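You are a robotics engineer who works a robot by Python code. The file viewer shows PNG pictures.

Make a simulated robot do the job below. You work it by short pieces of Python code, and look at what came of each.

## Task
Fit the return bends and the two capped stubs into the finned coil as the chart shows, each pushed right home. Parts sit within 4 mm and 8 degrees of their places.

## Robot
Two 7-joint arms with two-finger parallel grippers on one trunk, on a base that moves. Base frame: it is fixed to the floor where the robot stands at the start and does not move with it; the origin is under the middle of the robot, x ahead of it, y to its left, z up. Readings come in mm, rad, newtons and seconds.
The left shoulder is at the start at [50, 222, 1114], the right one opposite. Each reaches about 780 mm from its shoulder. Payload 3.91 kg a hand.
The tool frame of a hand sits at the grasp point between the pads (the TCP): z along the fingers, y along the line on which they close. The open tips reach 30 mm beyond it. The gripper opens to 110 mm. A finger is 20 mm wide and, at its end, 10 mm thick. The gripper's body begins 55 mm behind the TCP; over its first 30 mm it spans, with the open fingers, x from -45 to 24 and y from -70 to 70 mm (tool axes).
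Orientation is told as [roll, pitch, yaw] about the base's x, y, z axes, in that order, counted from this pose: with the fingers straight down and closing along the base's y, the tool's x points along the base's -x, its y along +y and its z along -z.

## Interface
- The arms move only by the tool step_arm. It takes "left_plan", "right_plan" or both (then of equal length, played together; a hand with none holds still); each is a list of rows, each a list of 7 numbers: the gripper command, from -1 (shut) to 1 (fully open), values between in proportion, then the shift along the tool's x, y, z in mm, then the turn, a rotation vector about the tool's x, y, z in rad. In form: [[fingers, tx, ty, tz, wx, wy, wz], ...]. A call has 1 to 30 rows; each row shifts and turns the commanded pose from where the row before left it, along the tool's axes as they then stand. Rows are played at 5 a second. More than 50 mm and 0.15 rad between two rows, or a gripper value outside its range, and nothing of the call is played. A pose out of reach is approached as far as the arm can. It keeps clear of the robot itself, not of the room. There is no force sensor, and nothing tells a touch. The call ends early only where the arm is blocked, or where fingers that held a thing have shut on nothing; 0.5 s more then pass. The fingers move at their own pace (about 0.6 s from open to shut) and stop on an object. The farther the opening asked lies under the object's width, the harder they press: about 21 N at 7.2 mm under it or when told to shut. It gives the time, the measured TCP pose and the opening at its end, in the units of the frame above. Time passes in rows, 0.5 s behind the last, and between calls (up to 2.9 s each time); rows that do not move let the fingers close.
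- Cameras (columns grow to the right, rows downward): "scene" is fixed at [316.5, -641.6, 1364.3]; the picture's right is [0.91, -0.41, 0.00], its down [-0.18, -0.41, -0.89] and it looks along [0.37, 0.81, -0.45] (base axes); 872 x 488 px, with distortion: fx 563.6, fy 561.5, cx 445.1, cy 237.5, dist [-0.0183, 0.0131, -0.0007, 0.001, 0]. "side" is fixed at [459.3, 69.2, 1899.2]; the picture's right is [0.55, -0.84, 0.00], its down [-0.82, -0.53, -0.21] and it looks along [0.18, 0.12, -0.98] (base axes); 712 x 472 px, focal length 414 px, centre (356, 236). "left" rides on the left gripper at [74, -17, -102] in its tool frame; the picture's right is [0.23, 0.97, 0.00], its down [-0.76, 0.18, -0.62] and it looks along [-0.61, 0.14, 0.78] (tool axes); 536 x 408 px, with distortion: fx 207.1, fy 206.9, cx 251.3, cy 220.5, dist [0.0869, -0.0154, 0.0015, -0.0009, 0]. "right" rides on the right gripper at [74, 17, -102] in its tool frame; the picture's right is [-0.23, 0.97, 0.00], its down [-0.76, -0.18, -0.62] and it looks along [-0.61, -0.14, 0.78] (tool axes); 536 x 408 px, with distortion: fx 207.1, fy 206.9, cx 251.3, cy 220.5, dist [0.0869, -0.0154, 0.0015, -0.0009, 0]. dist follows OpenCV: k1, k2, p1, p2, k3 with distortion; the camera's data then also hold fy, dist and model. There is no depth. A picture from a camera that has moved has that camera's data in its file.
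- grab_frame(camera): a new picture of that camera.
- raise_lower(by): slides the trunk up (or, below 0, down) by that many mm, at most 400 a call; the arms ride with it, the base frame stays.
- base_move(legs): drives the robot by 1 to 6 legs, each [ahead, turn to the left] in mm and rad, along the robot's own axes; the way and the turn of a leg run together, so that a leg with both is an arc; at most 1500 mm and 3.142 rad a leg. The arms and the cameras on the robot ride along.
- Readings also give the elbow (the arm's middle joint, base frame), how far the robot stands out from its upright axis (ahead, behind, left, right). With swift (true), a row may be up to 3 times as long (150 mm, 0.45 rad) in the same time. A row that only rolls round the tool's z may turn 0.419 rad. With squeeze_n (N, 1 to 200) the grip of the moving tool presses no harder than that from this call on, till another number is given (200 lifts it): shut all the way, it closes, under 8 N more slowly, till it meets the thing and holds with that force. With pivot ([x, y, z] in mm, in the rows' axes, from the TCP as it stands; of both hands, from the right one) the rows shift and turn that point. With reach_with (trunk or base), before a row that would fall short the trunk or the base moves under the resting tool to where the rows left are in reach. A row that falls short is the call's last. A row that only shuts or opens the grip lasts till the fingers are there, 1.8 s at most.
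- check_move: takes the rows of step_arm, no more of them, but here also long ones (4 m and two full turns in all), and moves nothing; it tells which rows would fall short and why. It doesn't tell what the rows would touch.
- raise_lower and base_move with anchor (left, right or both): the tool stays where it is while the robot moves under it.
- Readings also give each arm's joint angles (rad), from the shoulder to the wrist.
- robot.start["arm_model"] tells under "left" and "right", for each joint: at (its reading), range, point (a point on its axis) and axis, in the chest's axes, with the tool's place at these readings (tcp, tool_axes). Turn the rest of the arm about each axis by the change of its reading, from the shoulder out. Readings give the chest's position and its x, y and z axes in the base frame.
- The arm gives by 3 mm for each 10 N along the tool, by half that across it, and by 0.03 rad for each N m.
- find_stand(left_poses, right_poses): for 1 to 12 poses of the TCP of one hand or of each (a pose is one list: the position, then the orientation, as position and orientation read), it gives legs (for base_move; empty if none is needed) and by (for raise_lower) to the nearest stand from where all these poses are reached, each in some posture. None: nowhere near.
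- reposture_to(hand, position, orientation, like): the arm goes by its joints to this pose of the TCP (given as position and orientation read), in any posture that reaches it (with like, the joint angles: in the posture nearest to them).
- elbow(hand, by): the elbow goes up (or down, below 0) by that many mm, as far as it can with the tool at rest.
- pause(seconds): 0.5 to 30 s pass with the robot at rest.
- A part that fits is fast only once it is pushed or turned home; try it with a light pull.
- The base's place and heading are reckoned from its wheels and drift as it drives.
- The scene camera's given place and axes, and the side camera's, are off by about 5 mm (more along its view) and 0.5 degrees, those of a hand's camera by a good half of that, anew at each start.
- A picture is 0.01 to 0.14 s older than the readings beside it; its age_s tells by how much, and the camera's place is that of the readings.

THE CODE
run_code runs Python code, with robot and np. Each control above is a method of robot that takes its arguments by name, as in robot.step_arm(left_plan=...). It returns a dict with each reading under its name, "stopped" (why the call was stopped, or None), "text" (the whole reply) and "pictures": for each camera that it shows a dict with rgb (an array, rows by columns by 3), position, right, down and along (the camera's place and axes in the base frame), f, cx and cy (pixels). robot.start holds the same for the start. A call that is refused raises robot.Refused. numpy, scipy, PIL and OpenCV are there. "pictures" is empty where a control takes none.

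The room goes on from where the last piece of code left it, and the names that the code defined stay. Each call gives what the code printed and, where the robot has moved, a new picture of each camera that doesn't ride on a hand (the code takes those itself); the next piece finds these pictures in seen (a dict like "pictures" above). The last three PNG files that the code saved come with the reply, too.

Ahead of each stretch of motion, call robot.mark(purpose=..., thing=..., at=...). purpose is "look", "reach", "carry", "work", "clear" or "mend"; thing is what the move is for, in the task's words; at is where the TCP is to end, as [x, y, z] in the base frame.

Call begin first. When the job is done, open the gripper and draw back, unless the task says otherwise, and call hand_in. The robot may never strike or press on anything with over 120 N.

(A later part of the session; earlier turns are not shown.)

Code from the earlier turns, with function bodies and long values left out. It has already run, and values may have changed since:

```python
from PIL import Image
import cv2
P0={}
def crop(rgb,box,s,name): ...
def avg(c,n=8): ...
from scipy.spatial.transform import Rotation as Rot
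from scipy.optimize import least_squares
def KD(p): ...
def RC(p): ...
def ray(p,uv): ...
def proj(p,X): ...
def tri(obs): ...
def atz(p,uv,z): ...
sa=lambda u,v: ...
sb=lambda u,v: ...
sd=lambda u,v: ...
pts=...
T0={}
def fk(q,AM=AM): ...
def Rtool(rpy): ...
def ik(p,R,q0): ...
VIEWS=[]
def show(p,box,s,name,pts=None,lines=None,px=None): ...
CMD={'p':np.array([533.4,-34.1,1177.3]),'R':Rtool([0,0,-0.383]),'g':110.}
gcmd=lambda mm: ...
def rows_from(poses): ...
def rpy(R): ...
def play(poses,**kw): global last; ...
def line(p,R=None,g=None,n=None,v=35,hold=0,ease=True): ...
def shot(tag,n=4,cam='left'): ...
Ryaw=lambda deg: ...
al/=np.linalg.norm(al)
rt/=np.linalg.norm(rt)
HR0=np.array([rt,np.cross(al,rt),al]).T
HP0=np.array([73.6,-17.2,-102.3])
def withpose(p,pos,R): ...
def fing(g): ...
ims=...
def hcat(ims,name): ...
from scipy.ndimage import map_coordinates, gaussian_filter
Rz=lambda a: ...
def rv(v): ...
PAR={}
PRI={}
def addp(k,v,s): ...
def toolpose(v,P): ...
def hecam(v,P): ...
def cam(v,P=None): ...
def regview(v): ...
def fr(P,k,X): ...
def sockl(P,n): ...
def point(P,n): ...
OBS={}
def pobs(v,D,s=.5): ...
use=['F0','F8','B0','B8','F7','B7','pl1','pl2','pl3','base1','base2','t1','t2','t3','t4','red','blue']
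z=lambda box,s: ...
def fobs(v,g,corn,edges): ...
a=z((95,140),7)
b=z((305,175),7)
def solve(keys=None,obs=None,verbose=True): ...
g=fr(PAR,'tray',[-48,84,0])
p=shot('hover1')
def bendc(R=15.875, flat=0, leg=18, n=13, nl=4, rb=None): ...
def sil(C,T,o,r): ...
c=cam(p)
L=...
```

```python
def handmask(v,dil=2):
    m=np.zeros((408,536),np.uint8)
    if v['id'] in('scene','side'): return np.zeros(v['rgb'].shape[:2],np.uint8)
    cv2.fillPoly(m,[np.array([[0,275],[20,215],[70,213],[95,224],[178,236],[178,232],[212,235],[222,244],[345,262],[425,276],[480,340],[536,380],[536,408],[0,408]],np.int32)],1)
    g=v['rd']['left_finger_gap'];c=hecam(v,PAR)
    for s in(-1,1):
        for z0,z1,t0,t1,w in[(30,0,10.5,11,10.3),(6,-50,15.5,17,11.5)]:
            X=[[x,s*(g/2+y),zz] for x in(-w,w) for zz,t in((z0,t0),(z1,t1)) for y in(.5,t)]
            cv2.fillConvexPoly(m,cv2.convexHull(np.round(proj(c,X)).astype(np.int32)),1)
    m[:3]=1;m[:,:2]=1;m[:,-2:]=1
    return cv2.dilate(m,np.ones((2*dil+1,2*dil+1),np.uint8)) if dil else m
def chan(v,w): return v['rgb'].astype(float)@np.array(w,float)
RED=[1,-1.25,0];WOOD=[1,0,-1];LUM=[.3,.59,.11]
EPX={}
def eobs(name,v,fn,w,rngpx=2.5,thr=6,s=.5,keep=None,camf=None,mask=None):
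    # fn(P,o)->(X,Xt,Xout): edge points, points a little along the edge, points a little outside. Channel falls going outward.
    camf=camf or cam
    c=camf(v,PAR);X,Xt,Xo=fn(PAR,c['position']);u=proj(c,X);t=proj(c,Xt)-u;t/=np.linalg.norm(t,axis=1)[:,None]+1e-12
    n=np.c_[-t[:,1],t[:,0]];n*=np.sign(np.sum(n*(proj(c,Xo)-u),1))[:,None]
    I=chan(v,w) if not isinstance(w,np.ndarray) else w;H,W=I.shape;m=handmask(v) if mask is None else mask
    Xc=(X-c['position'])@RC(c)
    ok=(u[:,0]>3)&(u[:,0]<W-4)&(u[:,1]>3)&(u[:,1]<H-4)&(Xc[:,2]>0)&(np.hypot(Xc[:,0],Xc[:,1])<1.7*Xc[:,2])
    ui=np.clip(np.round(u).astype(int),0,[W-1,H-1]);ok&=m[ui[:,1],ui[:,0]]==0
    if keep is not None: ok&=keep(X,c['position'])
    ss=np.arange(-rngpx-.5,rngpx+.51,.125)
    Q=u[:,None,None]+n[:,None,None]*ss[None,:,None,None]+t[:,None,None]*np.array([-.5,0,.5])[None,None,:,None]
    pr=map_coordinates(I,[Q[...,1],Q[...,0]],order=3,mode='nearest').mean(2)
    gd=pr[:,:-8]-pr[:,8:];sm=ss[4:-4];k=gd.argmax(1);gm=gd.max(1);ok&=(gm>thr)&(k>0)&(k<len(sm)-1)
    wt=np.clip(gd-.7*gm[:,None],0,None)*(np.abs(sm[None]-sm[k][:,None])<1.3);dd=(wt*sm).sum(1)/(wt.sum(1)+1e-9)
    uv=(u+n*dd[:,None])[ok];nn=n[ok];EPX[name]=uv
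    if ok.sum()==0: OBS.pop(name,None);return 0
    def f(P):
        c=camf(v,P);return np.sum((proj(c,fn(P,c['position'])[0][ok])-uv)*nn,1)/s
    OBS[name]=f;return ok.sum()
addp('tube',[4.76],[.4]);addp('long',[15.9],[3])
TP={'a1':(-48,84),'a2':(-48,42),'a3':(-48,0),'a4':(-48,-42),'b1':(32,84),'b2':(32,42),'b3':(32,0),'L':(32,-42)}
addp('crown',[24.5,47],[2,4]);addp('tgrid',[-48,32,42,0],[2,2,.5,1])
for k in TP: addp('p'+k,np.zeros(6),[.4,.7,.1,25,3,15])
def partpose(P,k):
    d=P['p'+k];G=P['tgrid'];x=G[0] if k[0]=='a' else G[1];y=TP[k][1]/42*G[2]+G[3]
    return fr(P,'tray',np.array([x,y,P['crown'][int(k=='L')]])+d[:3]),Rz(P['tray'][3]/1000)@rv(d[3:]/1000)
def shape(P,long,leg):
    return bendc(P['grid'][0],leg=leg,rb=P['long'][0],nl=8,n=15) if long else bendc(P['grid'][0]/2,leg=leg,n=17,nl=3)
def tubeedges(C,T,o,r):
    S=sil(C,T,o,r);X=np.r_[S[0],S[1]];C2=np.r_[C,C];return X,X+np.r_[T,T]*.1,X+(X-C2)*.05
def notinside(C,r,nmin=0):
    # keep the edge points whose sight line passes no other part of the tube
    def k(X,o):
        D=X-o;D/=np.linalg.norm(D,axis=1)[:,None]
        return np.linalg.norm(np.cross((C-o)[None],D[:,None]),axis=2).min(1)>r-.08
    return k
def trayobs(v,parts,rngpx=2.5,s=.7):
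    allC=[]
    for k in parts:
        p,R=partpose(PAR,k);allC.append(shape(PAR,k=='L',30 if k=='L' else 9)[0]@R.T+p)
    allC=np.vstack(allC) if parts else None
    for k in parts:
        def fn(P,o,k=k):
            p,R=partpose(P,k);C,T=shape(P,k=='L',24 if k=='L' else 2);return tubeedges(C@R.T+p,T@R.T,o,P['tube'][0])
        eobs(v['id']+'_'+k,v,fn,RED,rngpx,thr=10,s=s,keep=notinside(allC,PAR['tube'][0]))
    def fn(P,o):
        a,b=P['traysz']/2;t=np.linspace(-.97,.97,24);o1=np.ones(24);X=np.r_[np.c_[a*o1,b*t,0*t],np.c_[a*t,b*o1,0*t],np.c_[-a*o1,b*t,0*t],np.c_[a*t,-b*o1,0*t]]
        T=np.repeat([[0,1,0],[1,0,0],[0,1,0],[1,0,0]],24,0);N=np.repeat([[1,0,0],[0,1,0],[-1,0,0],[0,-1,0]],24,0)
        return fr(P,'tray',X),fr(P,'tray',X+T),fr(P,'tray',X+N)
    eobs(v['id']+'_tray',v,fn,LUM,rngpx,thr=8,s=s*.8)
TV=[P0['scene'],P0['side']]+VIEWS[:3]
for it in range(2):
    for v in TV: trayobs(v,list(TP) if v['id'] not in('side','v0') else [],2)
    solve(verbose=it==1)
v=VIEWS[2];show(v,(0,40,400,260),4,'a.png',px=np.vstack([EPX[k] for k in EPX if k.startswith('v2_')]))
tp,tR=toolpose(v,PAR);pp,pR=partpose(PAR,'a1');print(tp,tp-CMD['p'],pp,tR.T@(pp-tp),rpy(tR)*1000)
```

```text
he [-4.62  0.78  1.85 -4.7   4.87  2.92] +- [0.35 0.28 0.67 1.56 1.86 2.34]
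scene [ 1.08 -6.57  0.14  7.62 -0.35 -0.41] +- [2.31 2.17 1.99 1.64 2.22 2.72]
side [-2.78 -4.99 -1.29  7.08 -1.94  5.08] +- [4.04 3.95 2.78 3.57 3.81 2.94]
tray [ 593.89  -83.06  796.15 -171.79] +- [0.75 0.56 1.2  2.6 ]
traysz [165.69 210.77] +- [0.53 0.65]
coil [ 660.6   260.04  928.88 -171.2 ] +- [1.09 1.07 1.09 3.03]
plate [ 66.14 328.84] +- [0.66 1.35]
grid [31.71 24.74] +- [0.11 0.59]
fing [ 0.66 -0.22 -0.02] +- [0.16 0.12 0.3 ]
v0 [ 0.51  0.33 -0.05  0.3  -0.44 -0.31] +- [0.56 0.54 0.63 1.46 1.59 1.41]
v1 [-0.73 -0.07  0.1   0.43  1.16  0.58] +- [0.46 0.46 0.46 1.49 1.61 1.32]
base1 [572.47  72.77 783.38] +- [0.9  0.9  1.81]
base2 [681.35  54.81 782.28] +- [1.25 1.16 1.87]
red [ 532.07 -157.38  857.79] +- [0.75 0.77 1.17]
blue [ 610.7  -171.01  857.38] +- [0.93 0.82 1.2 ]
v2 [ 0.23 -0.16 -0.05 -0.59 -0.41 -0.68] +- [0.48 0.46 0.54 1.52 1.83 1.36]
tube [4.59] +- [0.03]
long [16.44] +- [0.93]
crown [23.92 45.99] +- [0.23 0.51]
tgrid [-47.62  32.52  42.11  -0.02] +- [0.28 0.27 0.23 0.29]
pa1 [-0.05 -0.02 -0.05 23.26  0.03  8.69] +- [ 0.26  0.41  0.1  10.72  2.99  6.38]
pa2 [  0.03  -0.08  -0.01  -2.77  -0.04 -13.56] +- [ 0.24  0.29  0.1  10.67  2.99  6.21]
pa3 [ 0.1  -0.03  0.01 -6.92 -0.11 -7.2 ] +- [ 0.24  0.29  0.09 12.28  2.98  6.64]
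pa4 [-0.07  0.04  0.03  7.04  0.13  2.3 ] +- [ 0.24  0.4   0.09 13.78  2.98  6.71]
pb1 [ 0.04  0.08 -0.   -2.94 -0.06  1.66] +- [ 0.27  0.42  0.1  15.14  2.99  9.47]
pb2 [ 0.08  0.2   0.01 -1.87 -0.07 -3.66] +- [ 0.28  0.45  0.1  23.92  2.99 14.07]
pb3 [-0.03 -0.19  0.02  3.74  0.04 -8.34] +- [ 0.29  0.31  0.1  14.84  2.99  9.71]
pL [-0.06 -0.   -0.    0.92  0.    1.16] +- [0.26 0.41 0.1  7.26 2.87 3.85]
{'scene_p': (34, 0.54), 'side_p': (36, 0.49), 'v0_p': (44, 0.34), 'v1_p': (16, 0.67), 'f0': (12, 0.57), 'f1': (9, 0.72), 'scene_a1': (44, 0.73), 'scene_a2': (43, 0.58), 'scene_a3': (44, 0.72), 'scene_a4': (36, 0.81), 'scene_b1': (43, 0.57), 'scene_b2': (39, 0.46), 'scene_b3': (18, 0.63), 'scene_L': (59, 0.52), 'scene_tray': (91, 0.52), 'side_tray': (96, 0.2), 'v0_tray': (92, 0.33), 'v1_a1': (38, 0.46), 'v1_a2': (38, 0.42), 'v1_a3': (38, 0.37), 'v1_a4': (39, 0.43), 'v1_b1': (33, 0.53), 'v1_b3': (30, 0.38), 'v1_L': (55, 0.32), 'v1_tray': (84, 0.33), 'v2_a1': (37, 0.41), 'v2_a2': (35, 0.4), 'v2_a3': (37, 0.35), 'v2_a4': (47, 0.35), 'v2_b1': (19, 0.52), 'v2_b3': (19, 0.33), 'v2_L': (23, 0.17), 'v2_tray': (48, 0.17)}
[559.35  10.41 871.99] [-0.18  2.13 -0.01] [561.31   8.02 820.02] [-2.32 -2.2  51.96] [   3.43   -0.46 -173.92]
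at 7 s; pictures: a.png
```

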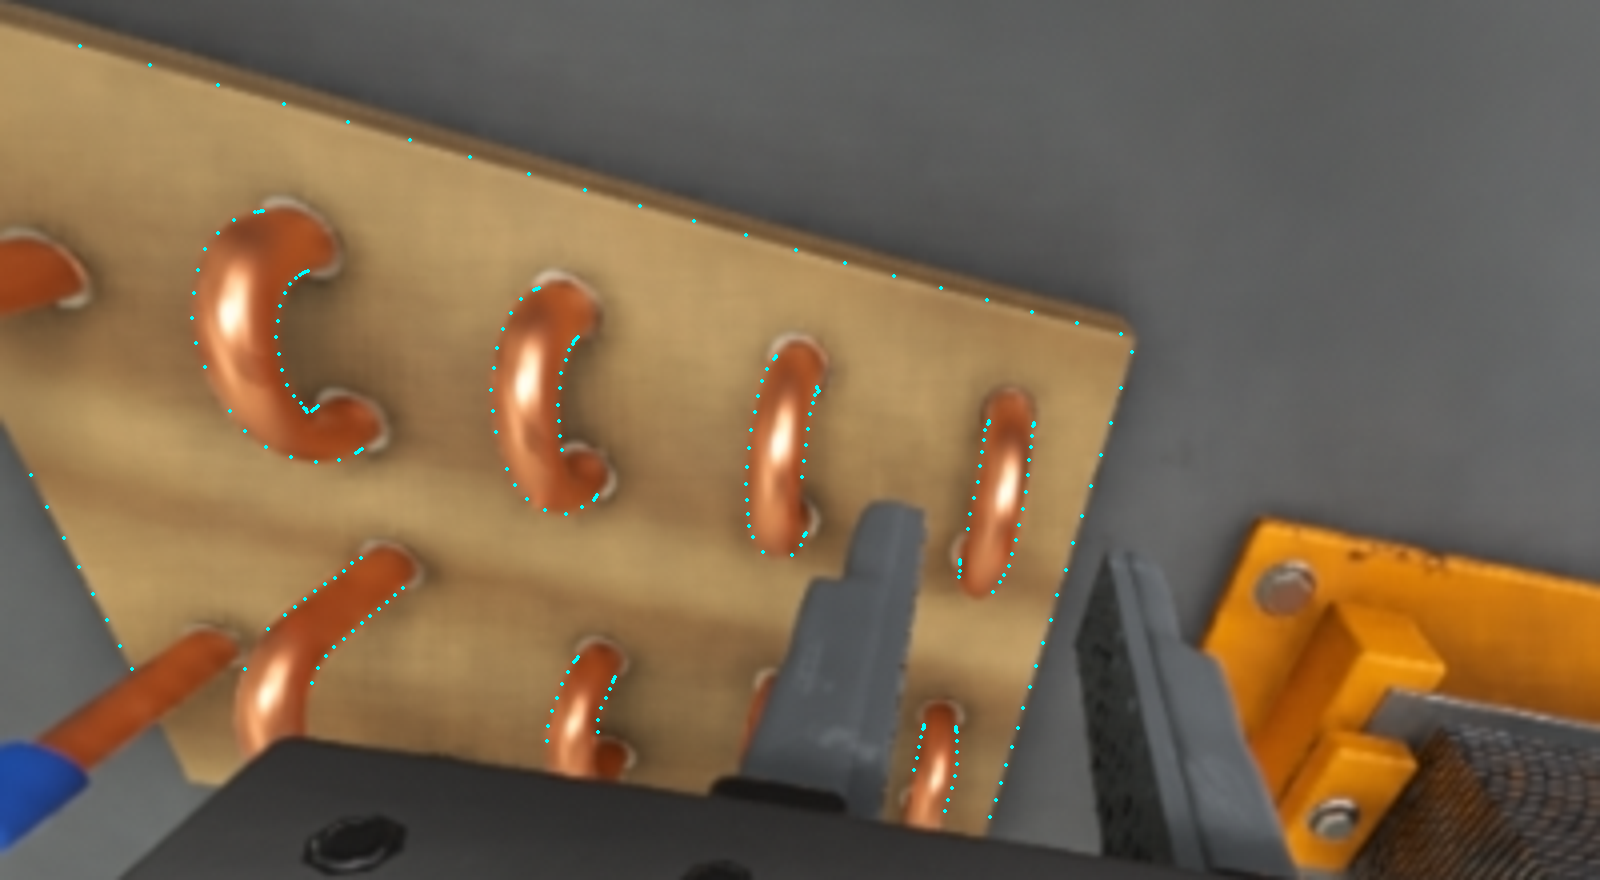

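```python
def fkw(rd):
    a,b,_=fk(np.array(rd['left_joint angles']));Rc=np.array(rd['chest axes']).T;return Rc@a+rd['chest position'],Rc@b
def report(v):
    tp,tR=toolpose(v,PAR);print(v['id'],v['tag'],'vis-cmd',tp-v['cmd']['p'],1000*Rot.from_matrix(tR@v['cmd']['R'].T).as_rotvec(),'rd-cmd',v['rd']['left_position']-v['cmd']['p'],'camrd-cmd',v['position']-v['R0']@HP0-v['cmd']['p'],'fk-cmd',fkw(v['rd'])[0]-v['cmd']['p'])
for v in VIEWS: report(v)
tgt=CMD['p']+(pp-(tp+tR@[0,0,21]))
robot.mark(purpose='reach',thing='first short return bend',at=list(map(float,tgt)))
play(line(tgt,g=22,n=4))
v=shot('at1');regview(v)
for it in range(3):
    trayobs(v,list(TP),3.5 if it==0 else 2);solve([v['id']],[k for k in OBS if k.startswith(v['id']+'_')],verbose=it==2)
report(v);tp,tR=toolpose(v,PAR);print(tR.T@(pp-tp))
show(v,(0,40,400,260),4,'a.png',px=np.vstack([EPX[k] for k in EPX if k.startswith(v['id']+'_')]))
```

```text
v0 stand vis-cmd [ 1.01  0.34 -0.54] [0.23 0.62 0.62] rd-cmd [ 0.  -0.8 -0.6] camrd-cmd [ 1.    0.81 -0.38] fk-cmd [-0.35 -1.09 -0.41]
v1 in1 vis-cmd [ 1.04 -0.43  0.28] [4.15 0.5  1.19] rd-cmd [ 1.6 -0.7 -0.2] camrd-cmd [ 1.93 -0.02  0.57] fk-cmd [-0.13 -2.26 -0.24]
v2 hover1 vis-cmd [-0.18  2.13 -0.01] [ 3.3  -1.05  0.62] rd-cmd [-0.53  1.71 -0.6 ] camrd-cmd [-0.3   2.87  0.67] fk-cmd [-1.13  0.8  -0.37]
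t 7.8 n 4 cmd [561.47   5.82 841.03] meas-cmd [-0.17  0.88  0.77] drot(mrad) [ 3.94 -0.69  1.53] gap 21.4 chest 1173.7  
v3 [-0.73 -0.32 -0.83 -0.3   0.12  0.01] +- [0.11 0.07 0.16 1.33 1.83 0.8 ]
{'v3_a1': (30, 0.51), 'v3_a2': (35, 0.5), 'v3_a3': (38, 0.34), 'v3_a4': (46, 0.46), 'v3_b1': (4, 0.3), 'v3_b3': (5, 0.13), 'v3_L': (11, 0.16), 'v3_tray': (27, 0.21)}
v3 at1 vis-cmd [-0.69  0.79  0.52] [ 3.43 -0.4   0.23] rd-cmd [-0.17  0.88  0.77] camrd-cmd [0.25 1.33 1.92] fk-cmd [-1.88 -1.4   0.33]
[-0.29  1.41 21.54]
at 8 s; pictures: scene, side, a.png
```

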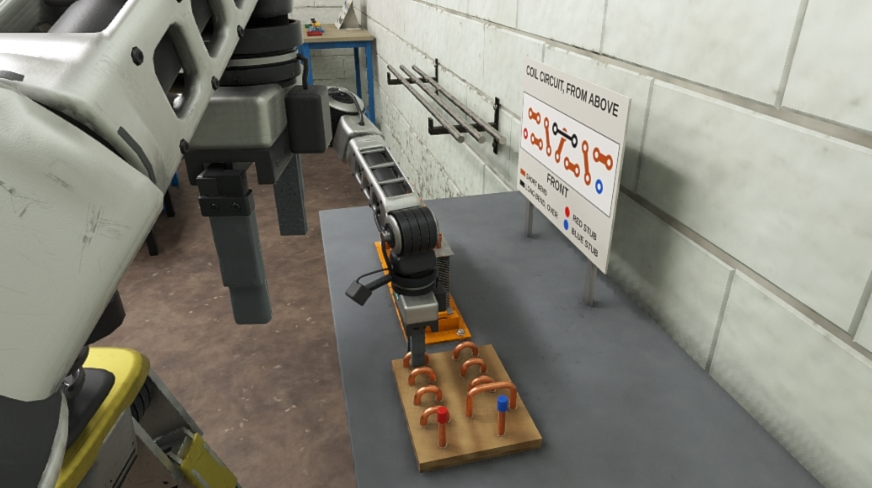

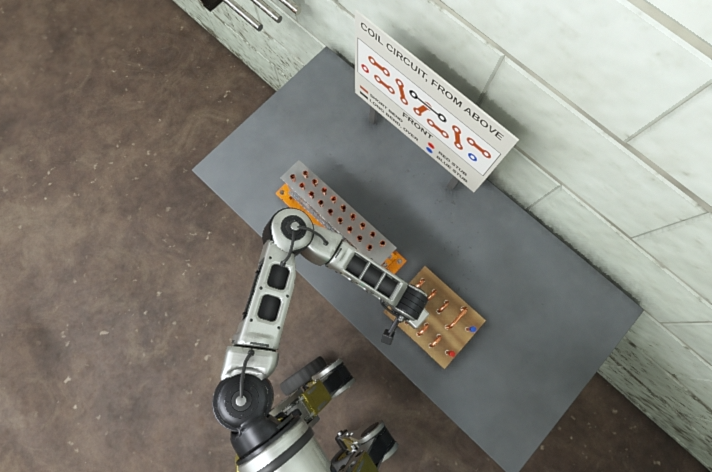

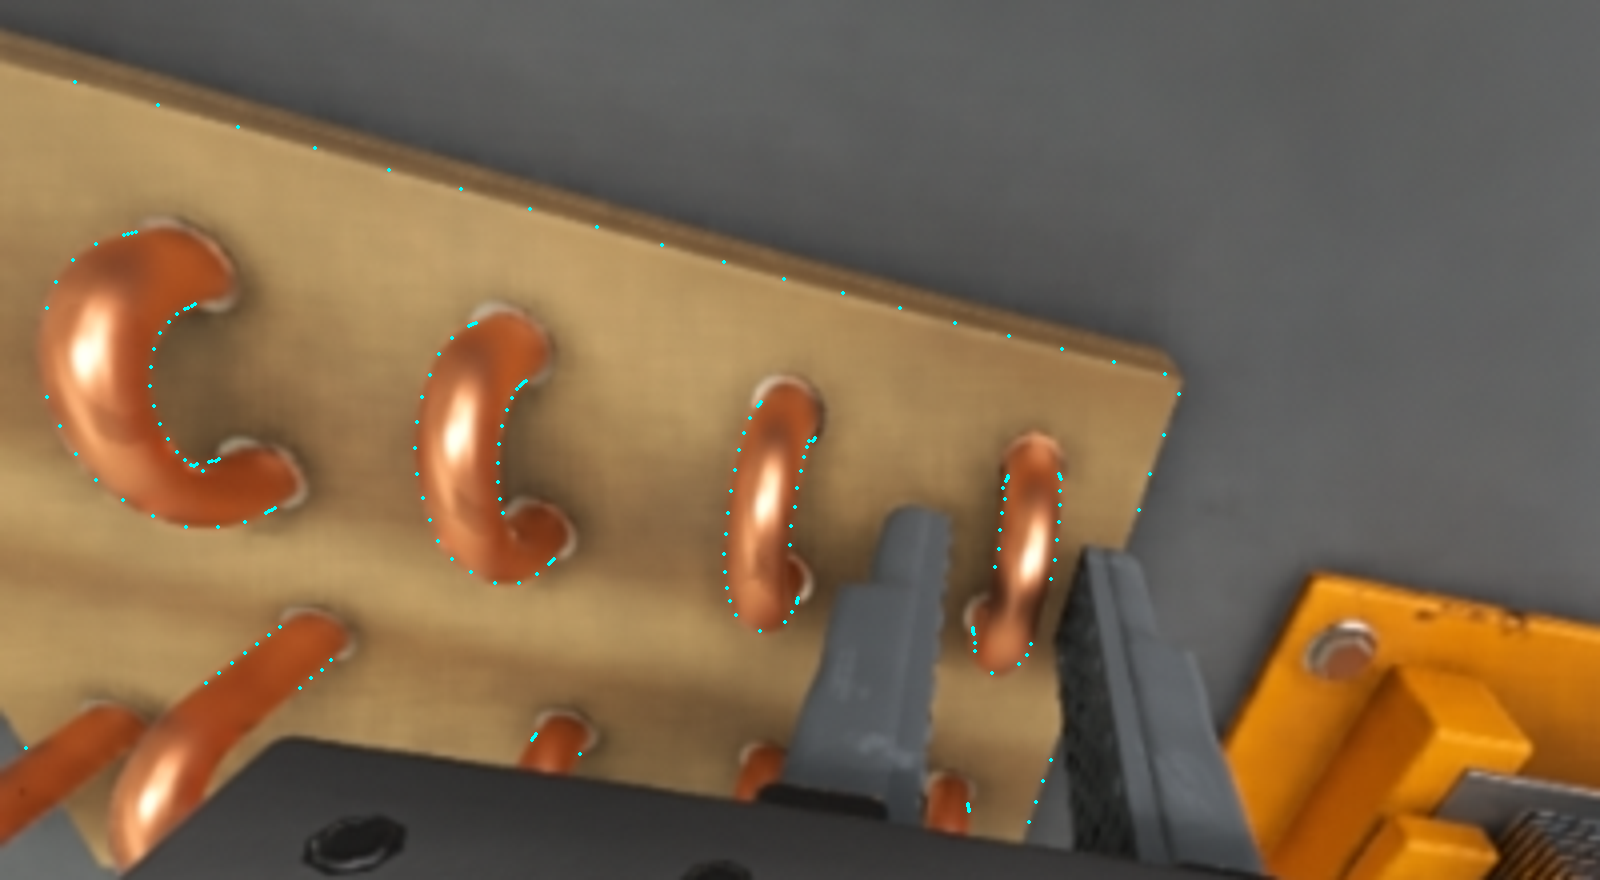

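```python
def traylocate(tag,parts):
    v=shot(tag);regview(v)
    for it in range(3):
        trayobs(v,parts,3.5 if it==0 else 2);solve([v['id']],[k for k in OBS if k.startswith(v['id']+'_')],verbose=False)
    report(v);return v
tgt=CMD['p']+tR@[-.29,1.3,0.3]
play([(tgt,CMD['R'],14),(tgt,CMD['R'],0),(tgt,CMD['R'],0)])
LEFT=[k for k in TP if k!='a1']
v=traylocate('grip1',LEFT);tp,tR=toolpose(v,PAR);print(tR.T@(pp-tp))
show(v,(170,80,350,220),7,'a.png')
```

```text
t 8.7 n 3 cmd [561.98   7.05 840.74] meas-cmd [-1.08  0.45  1.56] drot(mrad) [-3.3  -1.45 -0.47] gap 8.9 chest 1173.7  
v4 grip1 vis-cmd [-0.78  1.09  0.65] [-1.26 -0.48  0.34] rd-cmd [-1.08  0.45  1.56] camrd-cmd [0.15 1.53 2.3 ] fk-cmd [-1.41 -0.42  0.17]
[-0.12 -0.08 21.37]
at 9 s; pictures: scene, side, a.png
```

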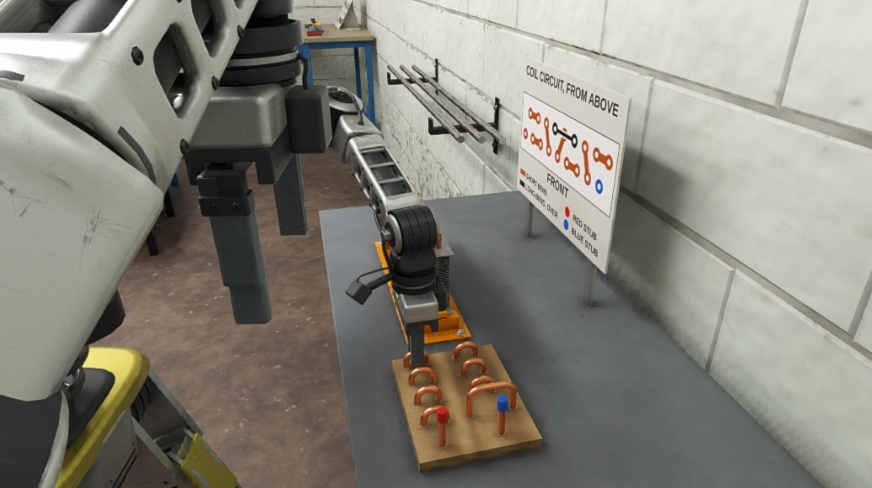

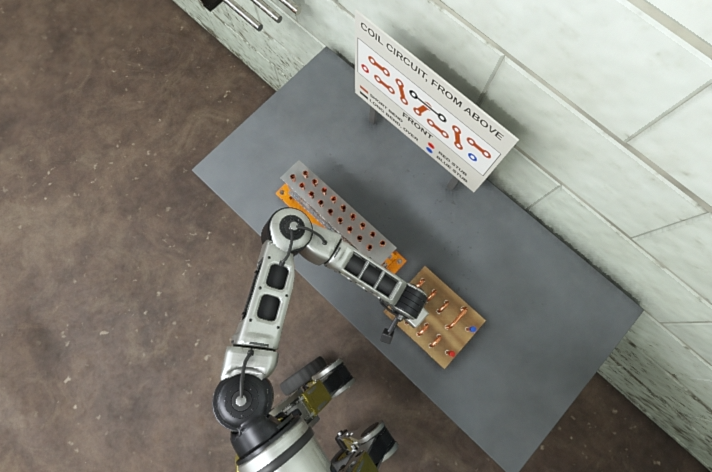

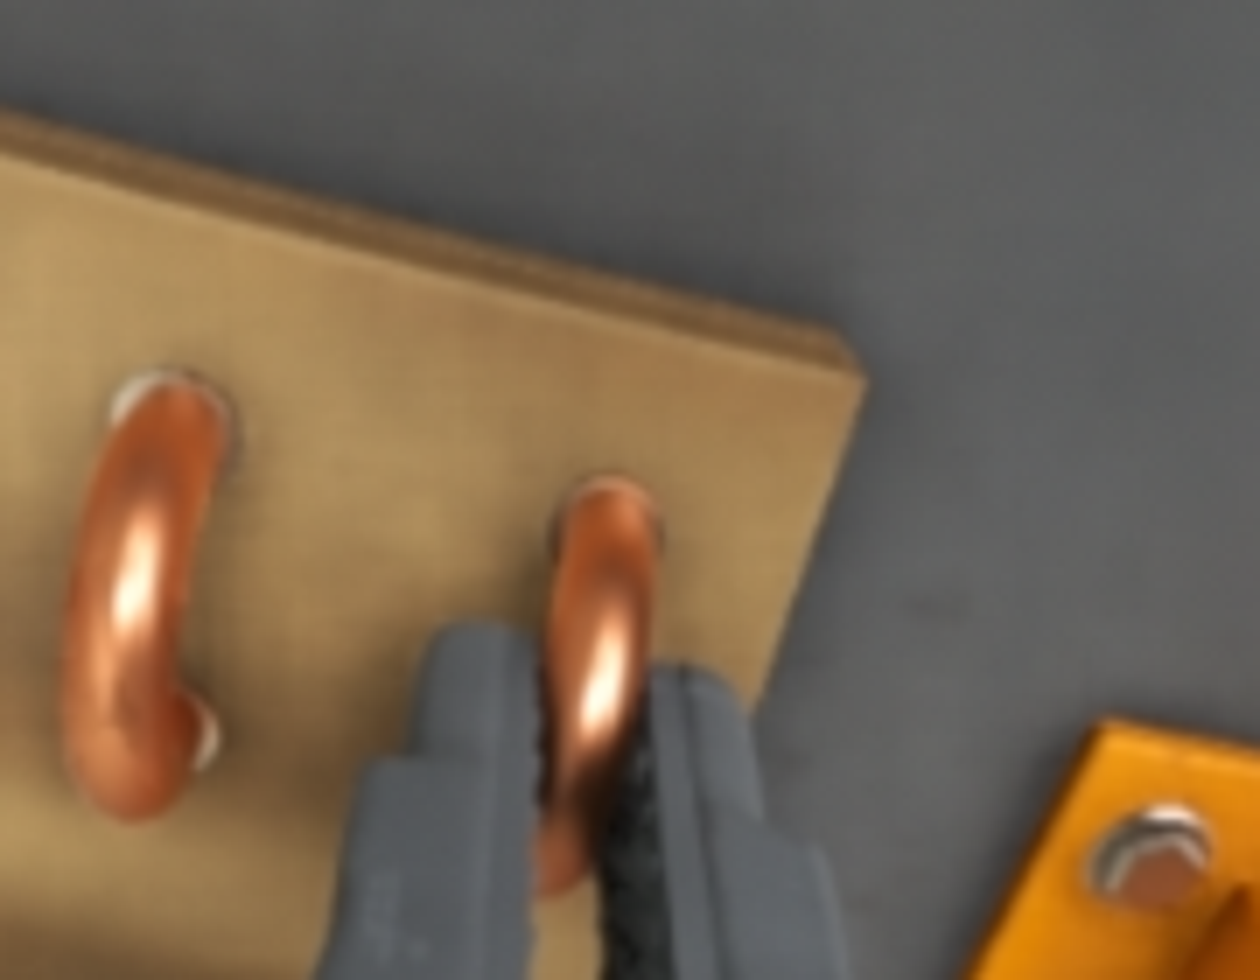

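```python
from scipy.interpolate import BSpline
def path(ctrl,R=None,g=None,v=42,rot=(0.1,0.95),gfrom=0.0,acc=16):
    # clamped quadratic B-spline from CMD through the control points; the turn is spread over the given share of the way
    R=CMD['R'] if R is None else R;g=CMD['g'] if g is None else g
    C=np.array([CMD['p']]+[list(c) for c in ctrl],float);k=min(2,len(C)-1)
    kn=np.r_[[0]*k,np.linspace(0,1,len(C)-k+1),[1]*k];X=BSpline(kn,C,k)(np.linspace(0,1,600))
    S=np.r_[0,np.cumsum(np.linalg.norm(np.diff(X,axis=0),axis=1))];w=Rot.from_matrix(R@CMD['R'].T).as_rotvec()
    for n in range(2,31):
        i=np.arange(n);sp=np.minimum(np.minimum((i+.6)*acc,(n-1-i+.4)*acc),v)
        if sp.sum()<S[-1]: continue
        s=np.cumsum(sp)/sp.sum();a=np.clip((s-rot[0])/(rot[1]-rot[0]),0,1)
        if np.max(np.diff(np.r_[0,a]))*np.linalg.norm(w)<=.147: break
    return [(np.array([np.interp(si*S[-1],S,X[:,j]) for j in range(3)]),rv(w*ai)@CMD['R'],g if si>=gfrom else CMD['g']) for si,ai in zip(s,a)]
robot.mark(purpose='carry',thing='first short return bend',at=[690,353,1000])
c=CMD['p'];ps=path([c+[0,0,90],[590,50,1050],[645,170,1050]],Ryaw(35),rot=(.15,1))
print(np.array([q[0] for q in ps]))
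play(ps)
v=shot('carry1');regview(v)
def circ(c,r,n=24): t=np.linspace(0,2*np.pi,n+1);return c+r*np.c_[np.cos(t),np.sin(t),0*t]
SN=[a+str(i) for a in 'FB' for i in range(9)]
show(cam(v),(0,0,536,300),3,'a.png',pts=[point(PAR,n) for n in SN+['pl1','pl2','pl3','pl4']])
show(v,(170,60,350,220),7,'b.png')
sc=shot('carry1',cam='scene');sc['id']='scene';show(sc,(370,160,480,270),10,'c.png')
```

```text
[[ 562.02    7.11  849.7 ]
 [ 562.48    7.82  873.57]
 [ 564.55   10.99  912.21]
 [ 568.67   17.32  950.65]
 [ 575.4    27.63  987.84]
 [ 586.86   47.92 1018.77]
 [ 602.31   78.88 1036.79]
 [ 618.71  113.27 1045.8 ]
 [ 633.77  145.59 1049.33]
 [ 642.51  164.57 1049.97]
 [ 645.    170.   1050.  ]]
t 11.3 n 11 cmd [ 645.  170. 1050.] meas-cmd [ 1.1  0.3 -0.7] drot(mrad) [0.   0.   1.13] gap 8.9 chest 1175.6
at 11 s; pictures: scene, side, a.png, b.png, c.png
```

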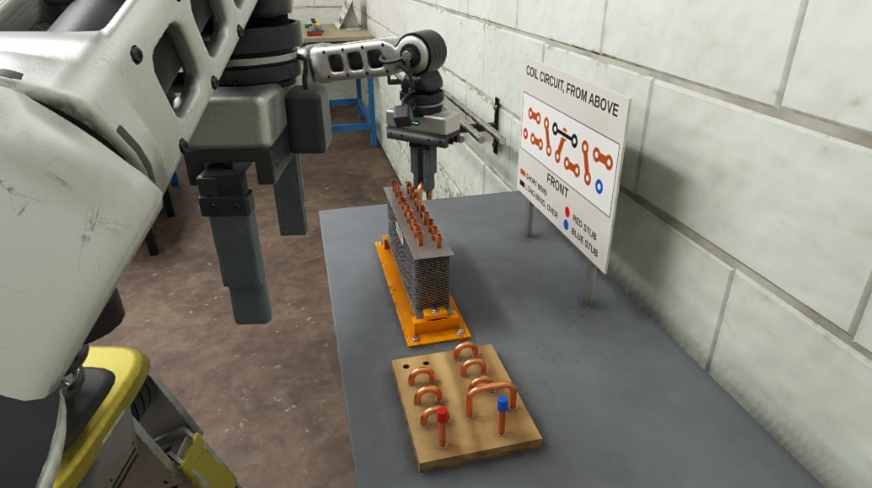

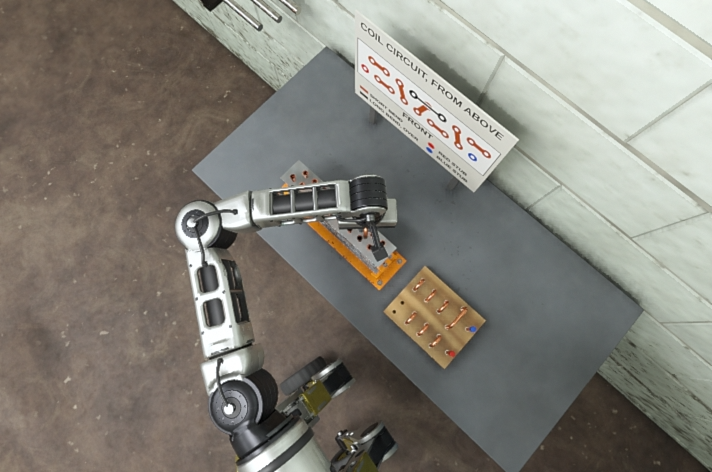

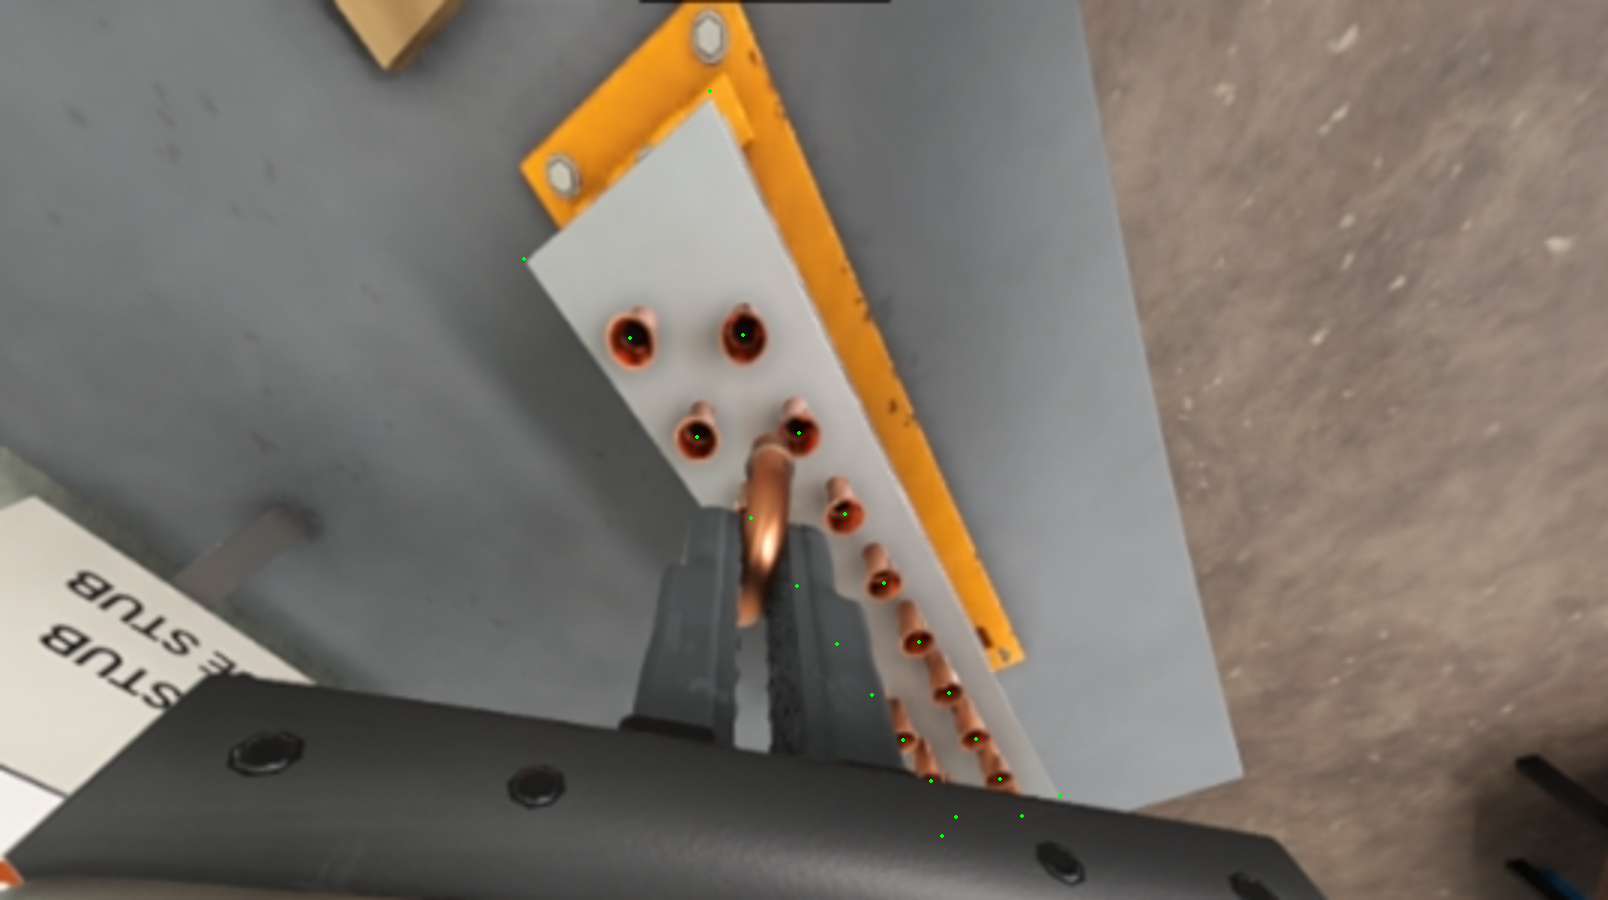

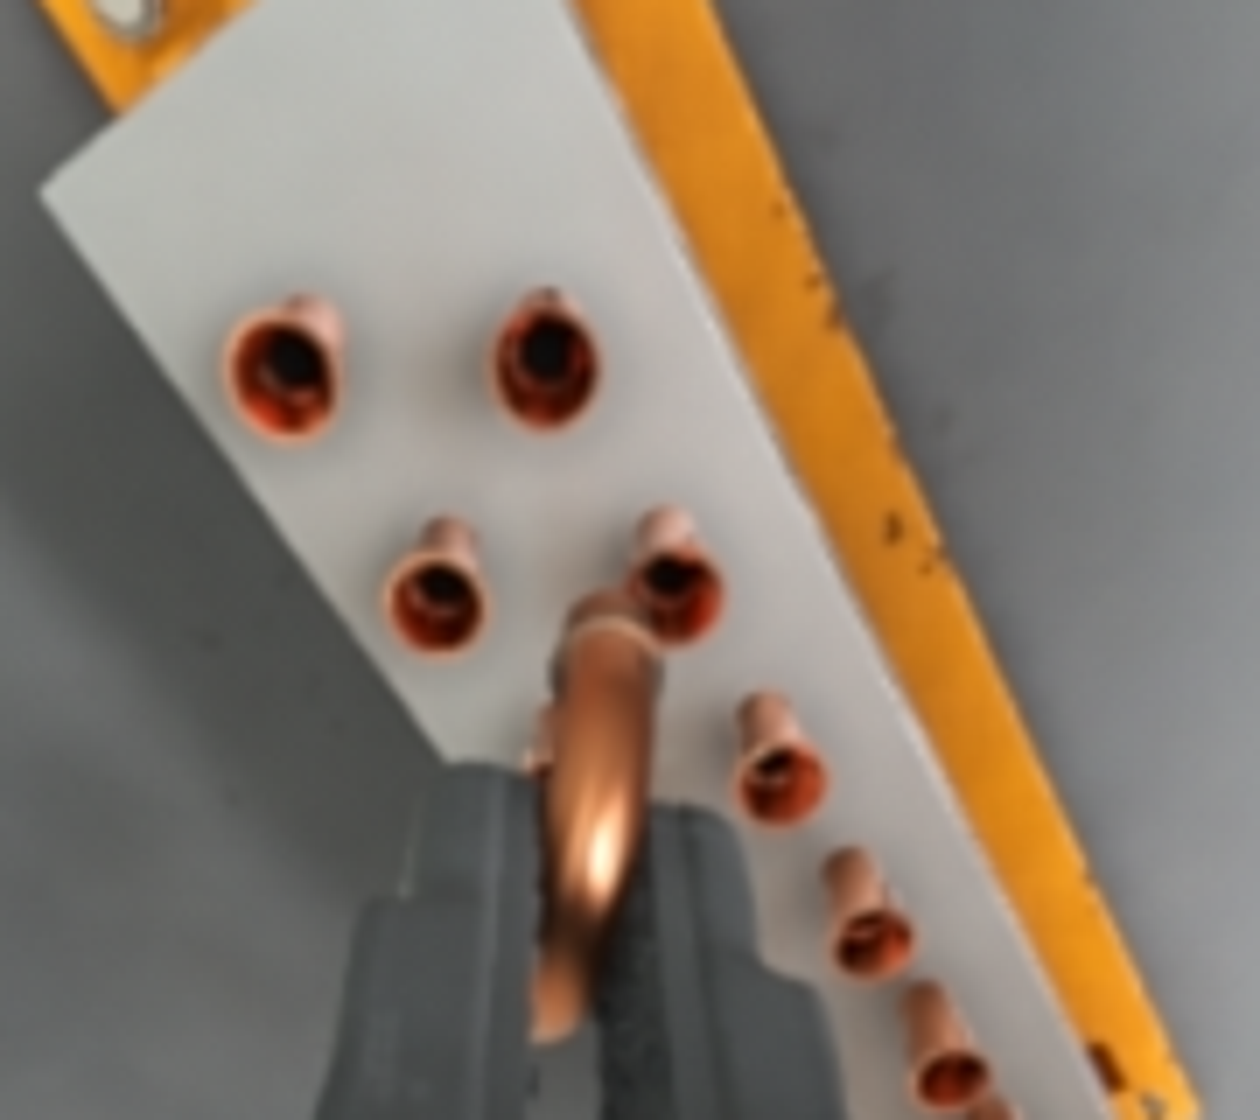

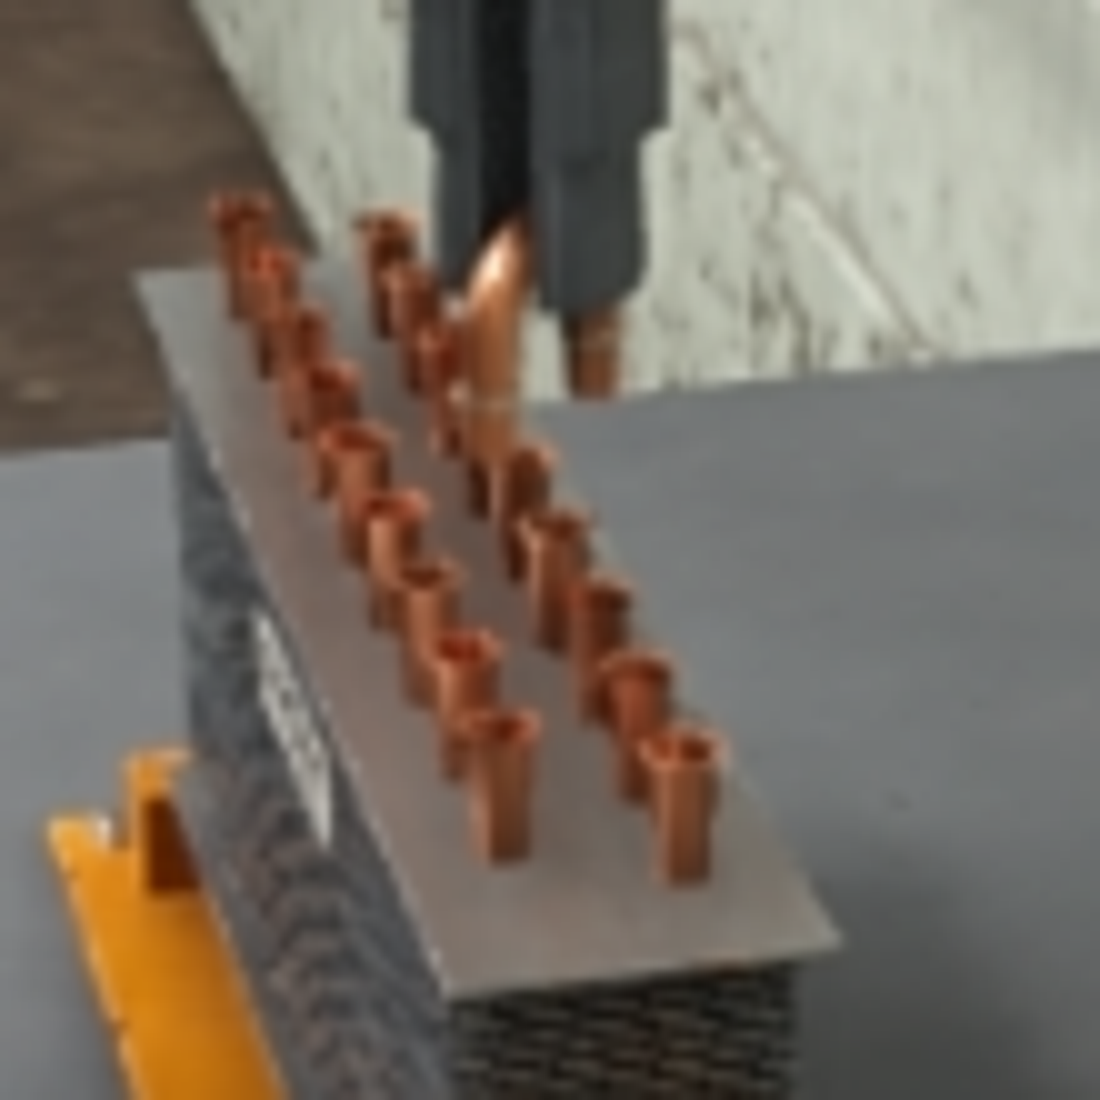

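```python
addp('rim',[7.4,4.8],[1,.5])
def heldmask(v,long=False,stub=False):
    m=handmask(v);c=hecam(v,PAR)
    if stub: C=np.array([[0,0,zz] for zz in np.linspace(10,95,20)])
    else:
        C,T=shape(PAR,long,44 if long else 22);C=C*[1,1,-1]+[0,0,21.4]
    for X in C:
        u=proj(c,X);cv2.circle(m,tuple(np.round(u).astype(int)),int(207*8.5/np.linalg.norm(X-c['position'])+2),1,-1)
    return m
PLACED=[]   # (s1,s2,long) or (s1,None,False)
SEAT={'short':24.,'long':46.,'stub':61.}
def placedC(P,s1,s2,long,dz=0):
    if s2 is None: 
        return point(P,s1)+np.array([[0,0,zz] for zz in np.linspace(0,SEAT['stub'],16)]),np.tile([0,0,1.],(16,1))
    a,b=point(P,s1),point(P,s2);R=Rz(np.arctan2(*(b-a)[1::-1]));C,T=shape(P,long,30 if long else 8)
    return C@R.T+(a+b)/2+[0,0,SEAT['long' if long else 'short']+dz],T@R.T
def coilobs(v,rngpx=2.5,s=.7,mask=None,placed=None):
    placed=PLACED if placed is None else placed
    used=[x for q in placed for x in q[:2]];names=[n for n in SN if n not in used]
    c=cam(v);o0=c['position'];mask=(handmask(v) if mask is None else mask).copy()
    for q in placed:
        for X in placedC(PAR,*q)[0]:
            zc=((X-o0)@RC(c))[2]
            if zc>.5*np.linalg.norm(X-o0): cv2.circle(mask,tuple(np.round(proj(c,X)).astype(int)),int(c['f']*(7 if q[1] else 9)*np.linalg.norm(X-o0)/zc**2+2),1,-1)
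    S0=np.array([point(PAR,n) for n in SN]);axes=np.concatenate([S0-[0,0,zz] for zz in(0,6,12,18,24)]);own=np.tile(np.arange(18),5)
    def clear(idx):
        def k(X,o):
            D=X-o;D/=np.linalg.norm(D,axis=1)[:,None];dd=np.linalg.norm(np.cross((axes-o)[None],D[:,None]),axis=2)
            if idx is not None: dd[own[None]==idx[:,None]]=99
            return dd.min(1)>8.5
        return k
    if names and v['id']!='scene':
        S=np.array([point(PAR,n) for n in names]);az=np.arctan2(*(S-o0)[:,1::-1].T)
        th=(az[:,None]+np.radians(np.linspace(-105,105,11))[None]).ravel();N=np.c_[np.cos(th),np.sin(th),0*th];T=np.c_[-np.sin(th),np.cos(th),0*th]
        L1=np.array([sockl({'grid':[1,0]},n) for n in names]).repeat(11,0)
        def fn(P,o,N=N,T=T,L1=L1):
            X=fr(P,'coil',L1*P['grid'][0]+[0,0,P['grid'][1]])+N*P['rim'][0];return X,X+T*.1,X+N*.1
        eobs(v['id']+'_rim',v,fn,[1,-1.1,0],rngpx,thr=8,s=s,mask=mask,keep=clear(np.repeat([SN.index(n) for n in names],11)))
    if v['id'] not in('scene','side'):
        nm=[n for n in SN if np.linalg.norm((point(PAR,n)-o0)[:2])>.4*(o0-point(PAR,n))[2]]
        S=np.array([point(PAR,n) for n in nm]);az=np.arctan2(*(o0-S)[:,1::-1].T)
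        th=(az[:,None]+np.radians(np.linspace(-90,90,5))[None]).ravel();N=np.c_[np.cos(th),np.sin(th),0*th];T=np.c_[-np.sin(th),np.cos(th),0*th]
        L1=np.array([sockl({'grid':[1,0]},n) for n in nm]).repeat(5,0)
        def fn(P,o,N=N,T=T,L1=L1):
            X=fr(P,'coil',L1*P['grid'][0])+N*P['rim'][1];return X,X+T*.1,X+N*.1
        eobs(v['id']+'_foot',v,fn,[1,-1.1,0],rngpx,thr=6,s=s*1.3,mask=mask,keep=clear(np.repeat([SN.index(n) for n in nm],5)))
    def fn(P,o):
        a,b=P['plate']/2;t=np.linspace(-.99,.99,70);u=np.linspace(-.93,.93,16);X=np.r_[np.c_[a+0*t,b*t,0*t],np.c_[a*u,b+0*u,0*u],np.c_[-a+0*t,b*t,0*t],np.c_[a*u,-b+0*u,0*u]]
        T=np.repeat([[0,1,0],[1,0,0],[0,1,0],[1,0,0]],[70,16,70,16],0);N=np.repeat([[1,0,0],[0,1,0],[-1,0,0],[0,-1,0]],[70,16,70,16],0)
        return fr(P,'coil',X),fr(P,'coil',X+T),fr(P,'coil',X+N)
    if v['id']!='scene': eobs(v['id']+'_plate',v,fn,[0,.4,.6],rngpx,thr=7,s=s,mask=mask,keep=clear(None))
def px(v): return np.vstack([EPX[k] for k in EPX if k.startswith(v['id']+'_')])
a=z((0,0),3);OBS['v5_p']=pobs(VIEWS[5],{'base2':a(520,167),'t2':a(386,70)})
for it in range(3):
    for w in [P0['side'],VIEWS[0],VIEWS[1]]: coilobs(w,2)
    coilobs(VIEWS[5],3.5 if it==0 else 2,mask=heldmask(VIEWS[5]))
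    solve(verbose=it==2)
v=VIEWS[5];report(v)
show(v,(150,20,380,280),5,'a.png',px=px(v))
tp,tR=toolpose(v,PAR)
c=cam(sc);L=[[tp+tR@[x,0,zz] for zz in(37,45.4,58)] for x in(-15.87,15.87)]
hcat([show(c,(400,170,450,220),14,None,pts=L),show(hecam(v,PAR),(230,135,280,215),10,None,lines=[circ(np.array([15.87,0,zz]),r_) for zz,r_ in((45,6),(58,4.76))])],'b.png')
```

```text
he [-4.33  0.88  1.87 -3.48  2.95  2.88] +- [0.33 0.24 0.65 1.18 1.49 2.07]
scene [ 1.6  -6.02  0.95  7.1  -0.31 -0.34] +- [2.12 1.77 1.87 1.56 2.12 2.31]
side [-0.78 -2.57  0.01  5.09 -0.53  4.01] +- [2.88 2.28 2.   2.11 2.78 2.32]
tray [ 594.19  -83.12  797.04 -171.66] +- [0.58 0.4  0.93 2.17]
traysz [165.63 210.67] +- [0.39 0.48]
coil [ 661.02  260.08  929.47 -171.6 ] +- [0.7  0.66 0.81 2.21]
plate [ 66.94 329.38] +- [0.2  0.79]
grid [31.68 24.38] +- [0.08 0.19]
fing [ 0.71 -0.19 -0.01] +- [0.17 0.12 0.3 ]
v0 [ 0.29  1.08  0.03 -0.14 -0.95 -0.05] +- [0.5  0.44 0.54 1.2  1.45 1.04]
v1 [-0.38  0.16  0.44  0.03  1.85  0.47] +- [0.33 0.32 0.33 1.11 1.45 0.99]
base1 [572.76  72.6  784.1 ] +- [0.74 0.75 1.63]
base2 [681.59  54.37 783.35] +- [0.83 0.62 1.41]
red [ 532.38 -157.29  858.57] +- [0.67 0.66 1.  ]
blue [ 611.01 -170.96  858.21] +- [0.82 0.68 1.02]
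v2 [ 0.61 -0.14  0.37 -0.41 -0.52 -0.76] +- [0.34 0.32 0.37 1.38 1.8  1.11]
tube [4.61] +- [0.02]
long [16.39] +- [0.92]
crown [23.8 45.9] +- [0.2  0.48]
tgrid [-47.6   32.51  42.08   0.06] +- [0.26 0.26 0.22 0.28]
pa1 [-0.06  0.   -0.05 17.15  0.05 11.72] +- [0.25 0.41 0.1  8.95 2.99 5.04]
pa2 [  0.01  -0.11  -0.02   4.12  -0.05 -12.05] +- [0.24 0.28 0.09 7.41 2.98 4.09]
pa3 [ 0.08 -0.01  0.01 -6.76 -0.1  -4.69] +- [0.23 0.28 0.09 9.16 2.98 4.51]
pa4 [-0.02  0.09  0.04 -0.39  0.18  4.27] +- [ 0.23  0.4   0.09 10.2   2.98  4.58]
pb1 [ 0.04  0.06 -0.   -5.5  -0.06  2.39] +- [ 0.27  0.42  0.1  14.64  2.99  9.38]
pb2 [ 0.08  0.2   0.01 -1.99 -0.08 -3.71] +- [ 0.28  0.45  0.1  23.92  2.99 14.06]
pb3 [-0.04 -0.2   0.02  1.19  0.05 -7.89] +- [ 0.29  0.31  0.1  13.97  2.99  9.58]
pL [-0.07 -0.01 -0.   -0.86  0.03  1.43] +- [0.25 0.4  0.1  6.37 2.86 3.72]
v3 [-0.29 -0.34 -0.36  0.07  0.03 -0.12] +- [0.34 0.32 0.39 1.48 1.86 1.13]
v4 [ 0.11  0.09 -0.8   1.14  0.06 -0.19] +- [0.34 0.32 0.4  1.52 1.88 1.15]
v5 [-0.31 -0.74  0.3  -0.97 -1.68  0.63] +- [0.49 0.47 0.46 1.57 1.7  1.22]
rim [6.43 4.07] +- [0.07 0.13]
{'scene_p': (34, 0.56), 'side_p': (36, 0.61), 'v0_p': (44, 0.53), 'v1_p': (16, 0.7), 'f0': (12, 0.61), 'f1': (9, 0.77), 'scene_a1': (44, 0.75), 'scene_a2': (43, 0.59), 'scene_a3': (44, 0.72), 'scene_a4': (36, 0.81), 'scene_b1': (43, 0.57), 'scene_b2': (39, 0.46), 'scene_b3': (18, 0.63), 'scene_L': (59, 0.52), 'scene_tray': (91, 0.52), 'side_tray': (96, 0.24), 'v0_tray': (92, 0.34), 'v1_a1': (38, 0.44), 'v1_a2': (38, 0.44), 'v1_a3': (38, 0.38), 'v1_a4': (39, 0.45), 'v1_b1': (33, 0.53), 'v1_b3': (30, 0.38), 'v1_L': (55, 0.33), 'v1_tray': (84, 0.32), 'v2_a1': (37, 0.43), 'v2_a2': (35, 0.4), 'v2_a3': (37, 0.34), 'v2_a4': (47, 0.35), 'v2_b1': (19, 0.52), 'v2_b3': (19, 0.32), 'v2_L':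 (23, 0.19), 'v2_tray': (48, 0.18), 'v3_a1': (30, 0.45), 'v3_a2': (35, 0.42), 'v3_a3': (38, 0.29), 'v3_a4': (46, 0.44), 'v3_b1': (4, 0.28), 'v3_b3': (5, 0.1), 'v3_L': (11, 0.15), 'v3_tray': (27, 0.18), 'v4_a2': (35, 0.32), 'v4_a3': (37, 0.25), 'v4_a4': (47, 0.3), 'v4_b3': (6, 0.12), 'v4_L': (10, 0.15), 'v4_tray': (24, 0.16), 'v5_p': (4, 0.18), 'side_rim': (198, 0.35), 'side_plate': (172, 0.37), 'v0_rim': (154, 0.34), 'v0_foot': (78, 0.27), 'v0_plate': (102, 0.36), 'v1_rim': (22, 0.31), 'v1_foot': (20, 0.53), 'v1_plate': (36, 0.2), 'v5_rim': (64, 0.49), 'v5_foot': (18, 0.29), 'v5_plate': (96, 0.57)}
v5 carry1 vis-cmd [1.41 0.65 0.3 ] [ 0.99 -1.58  1.83] rd-cmd [ 1.1  0.3 -0.7] camrd-cmd [2.35 2.47 0.71] fk-cmd [2.09 0.35 0.34]
at 11 s; pictures: a.png, b.png
```

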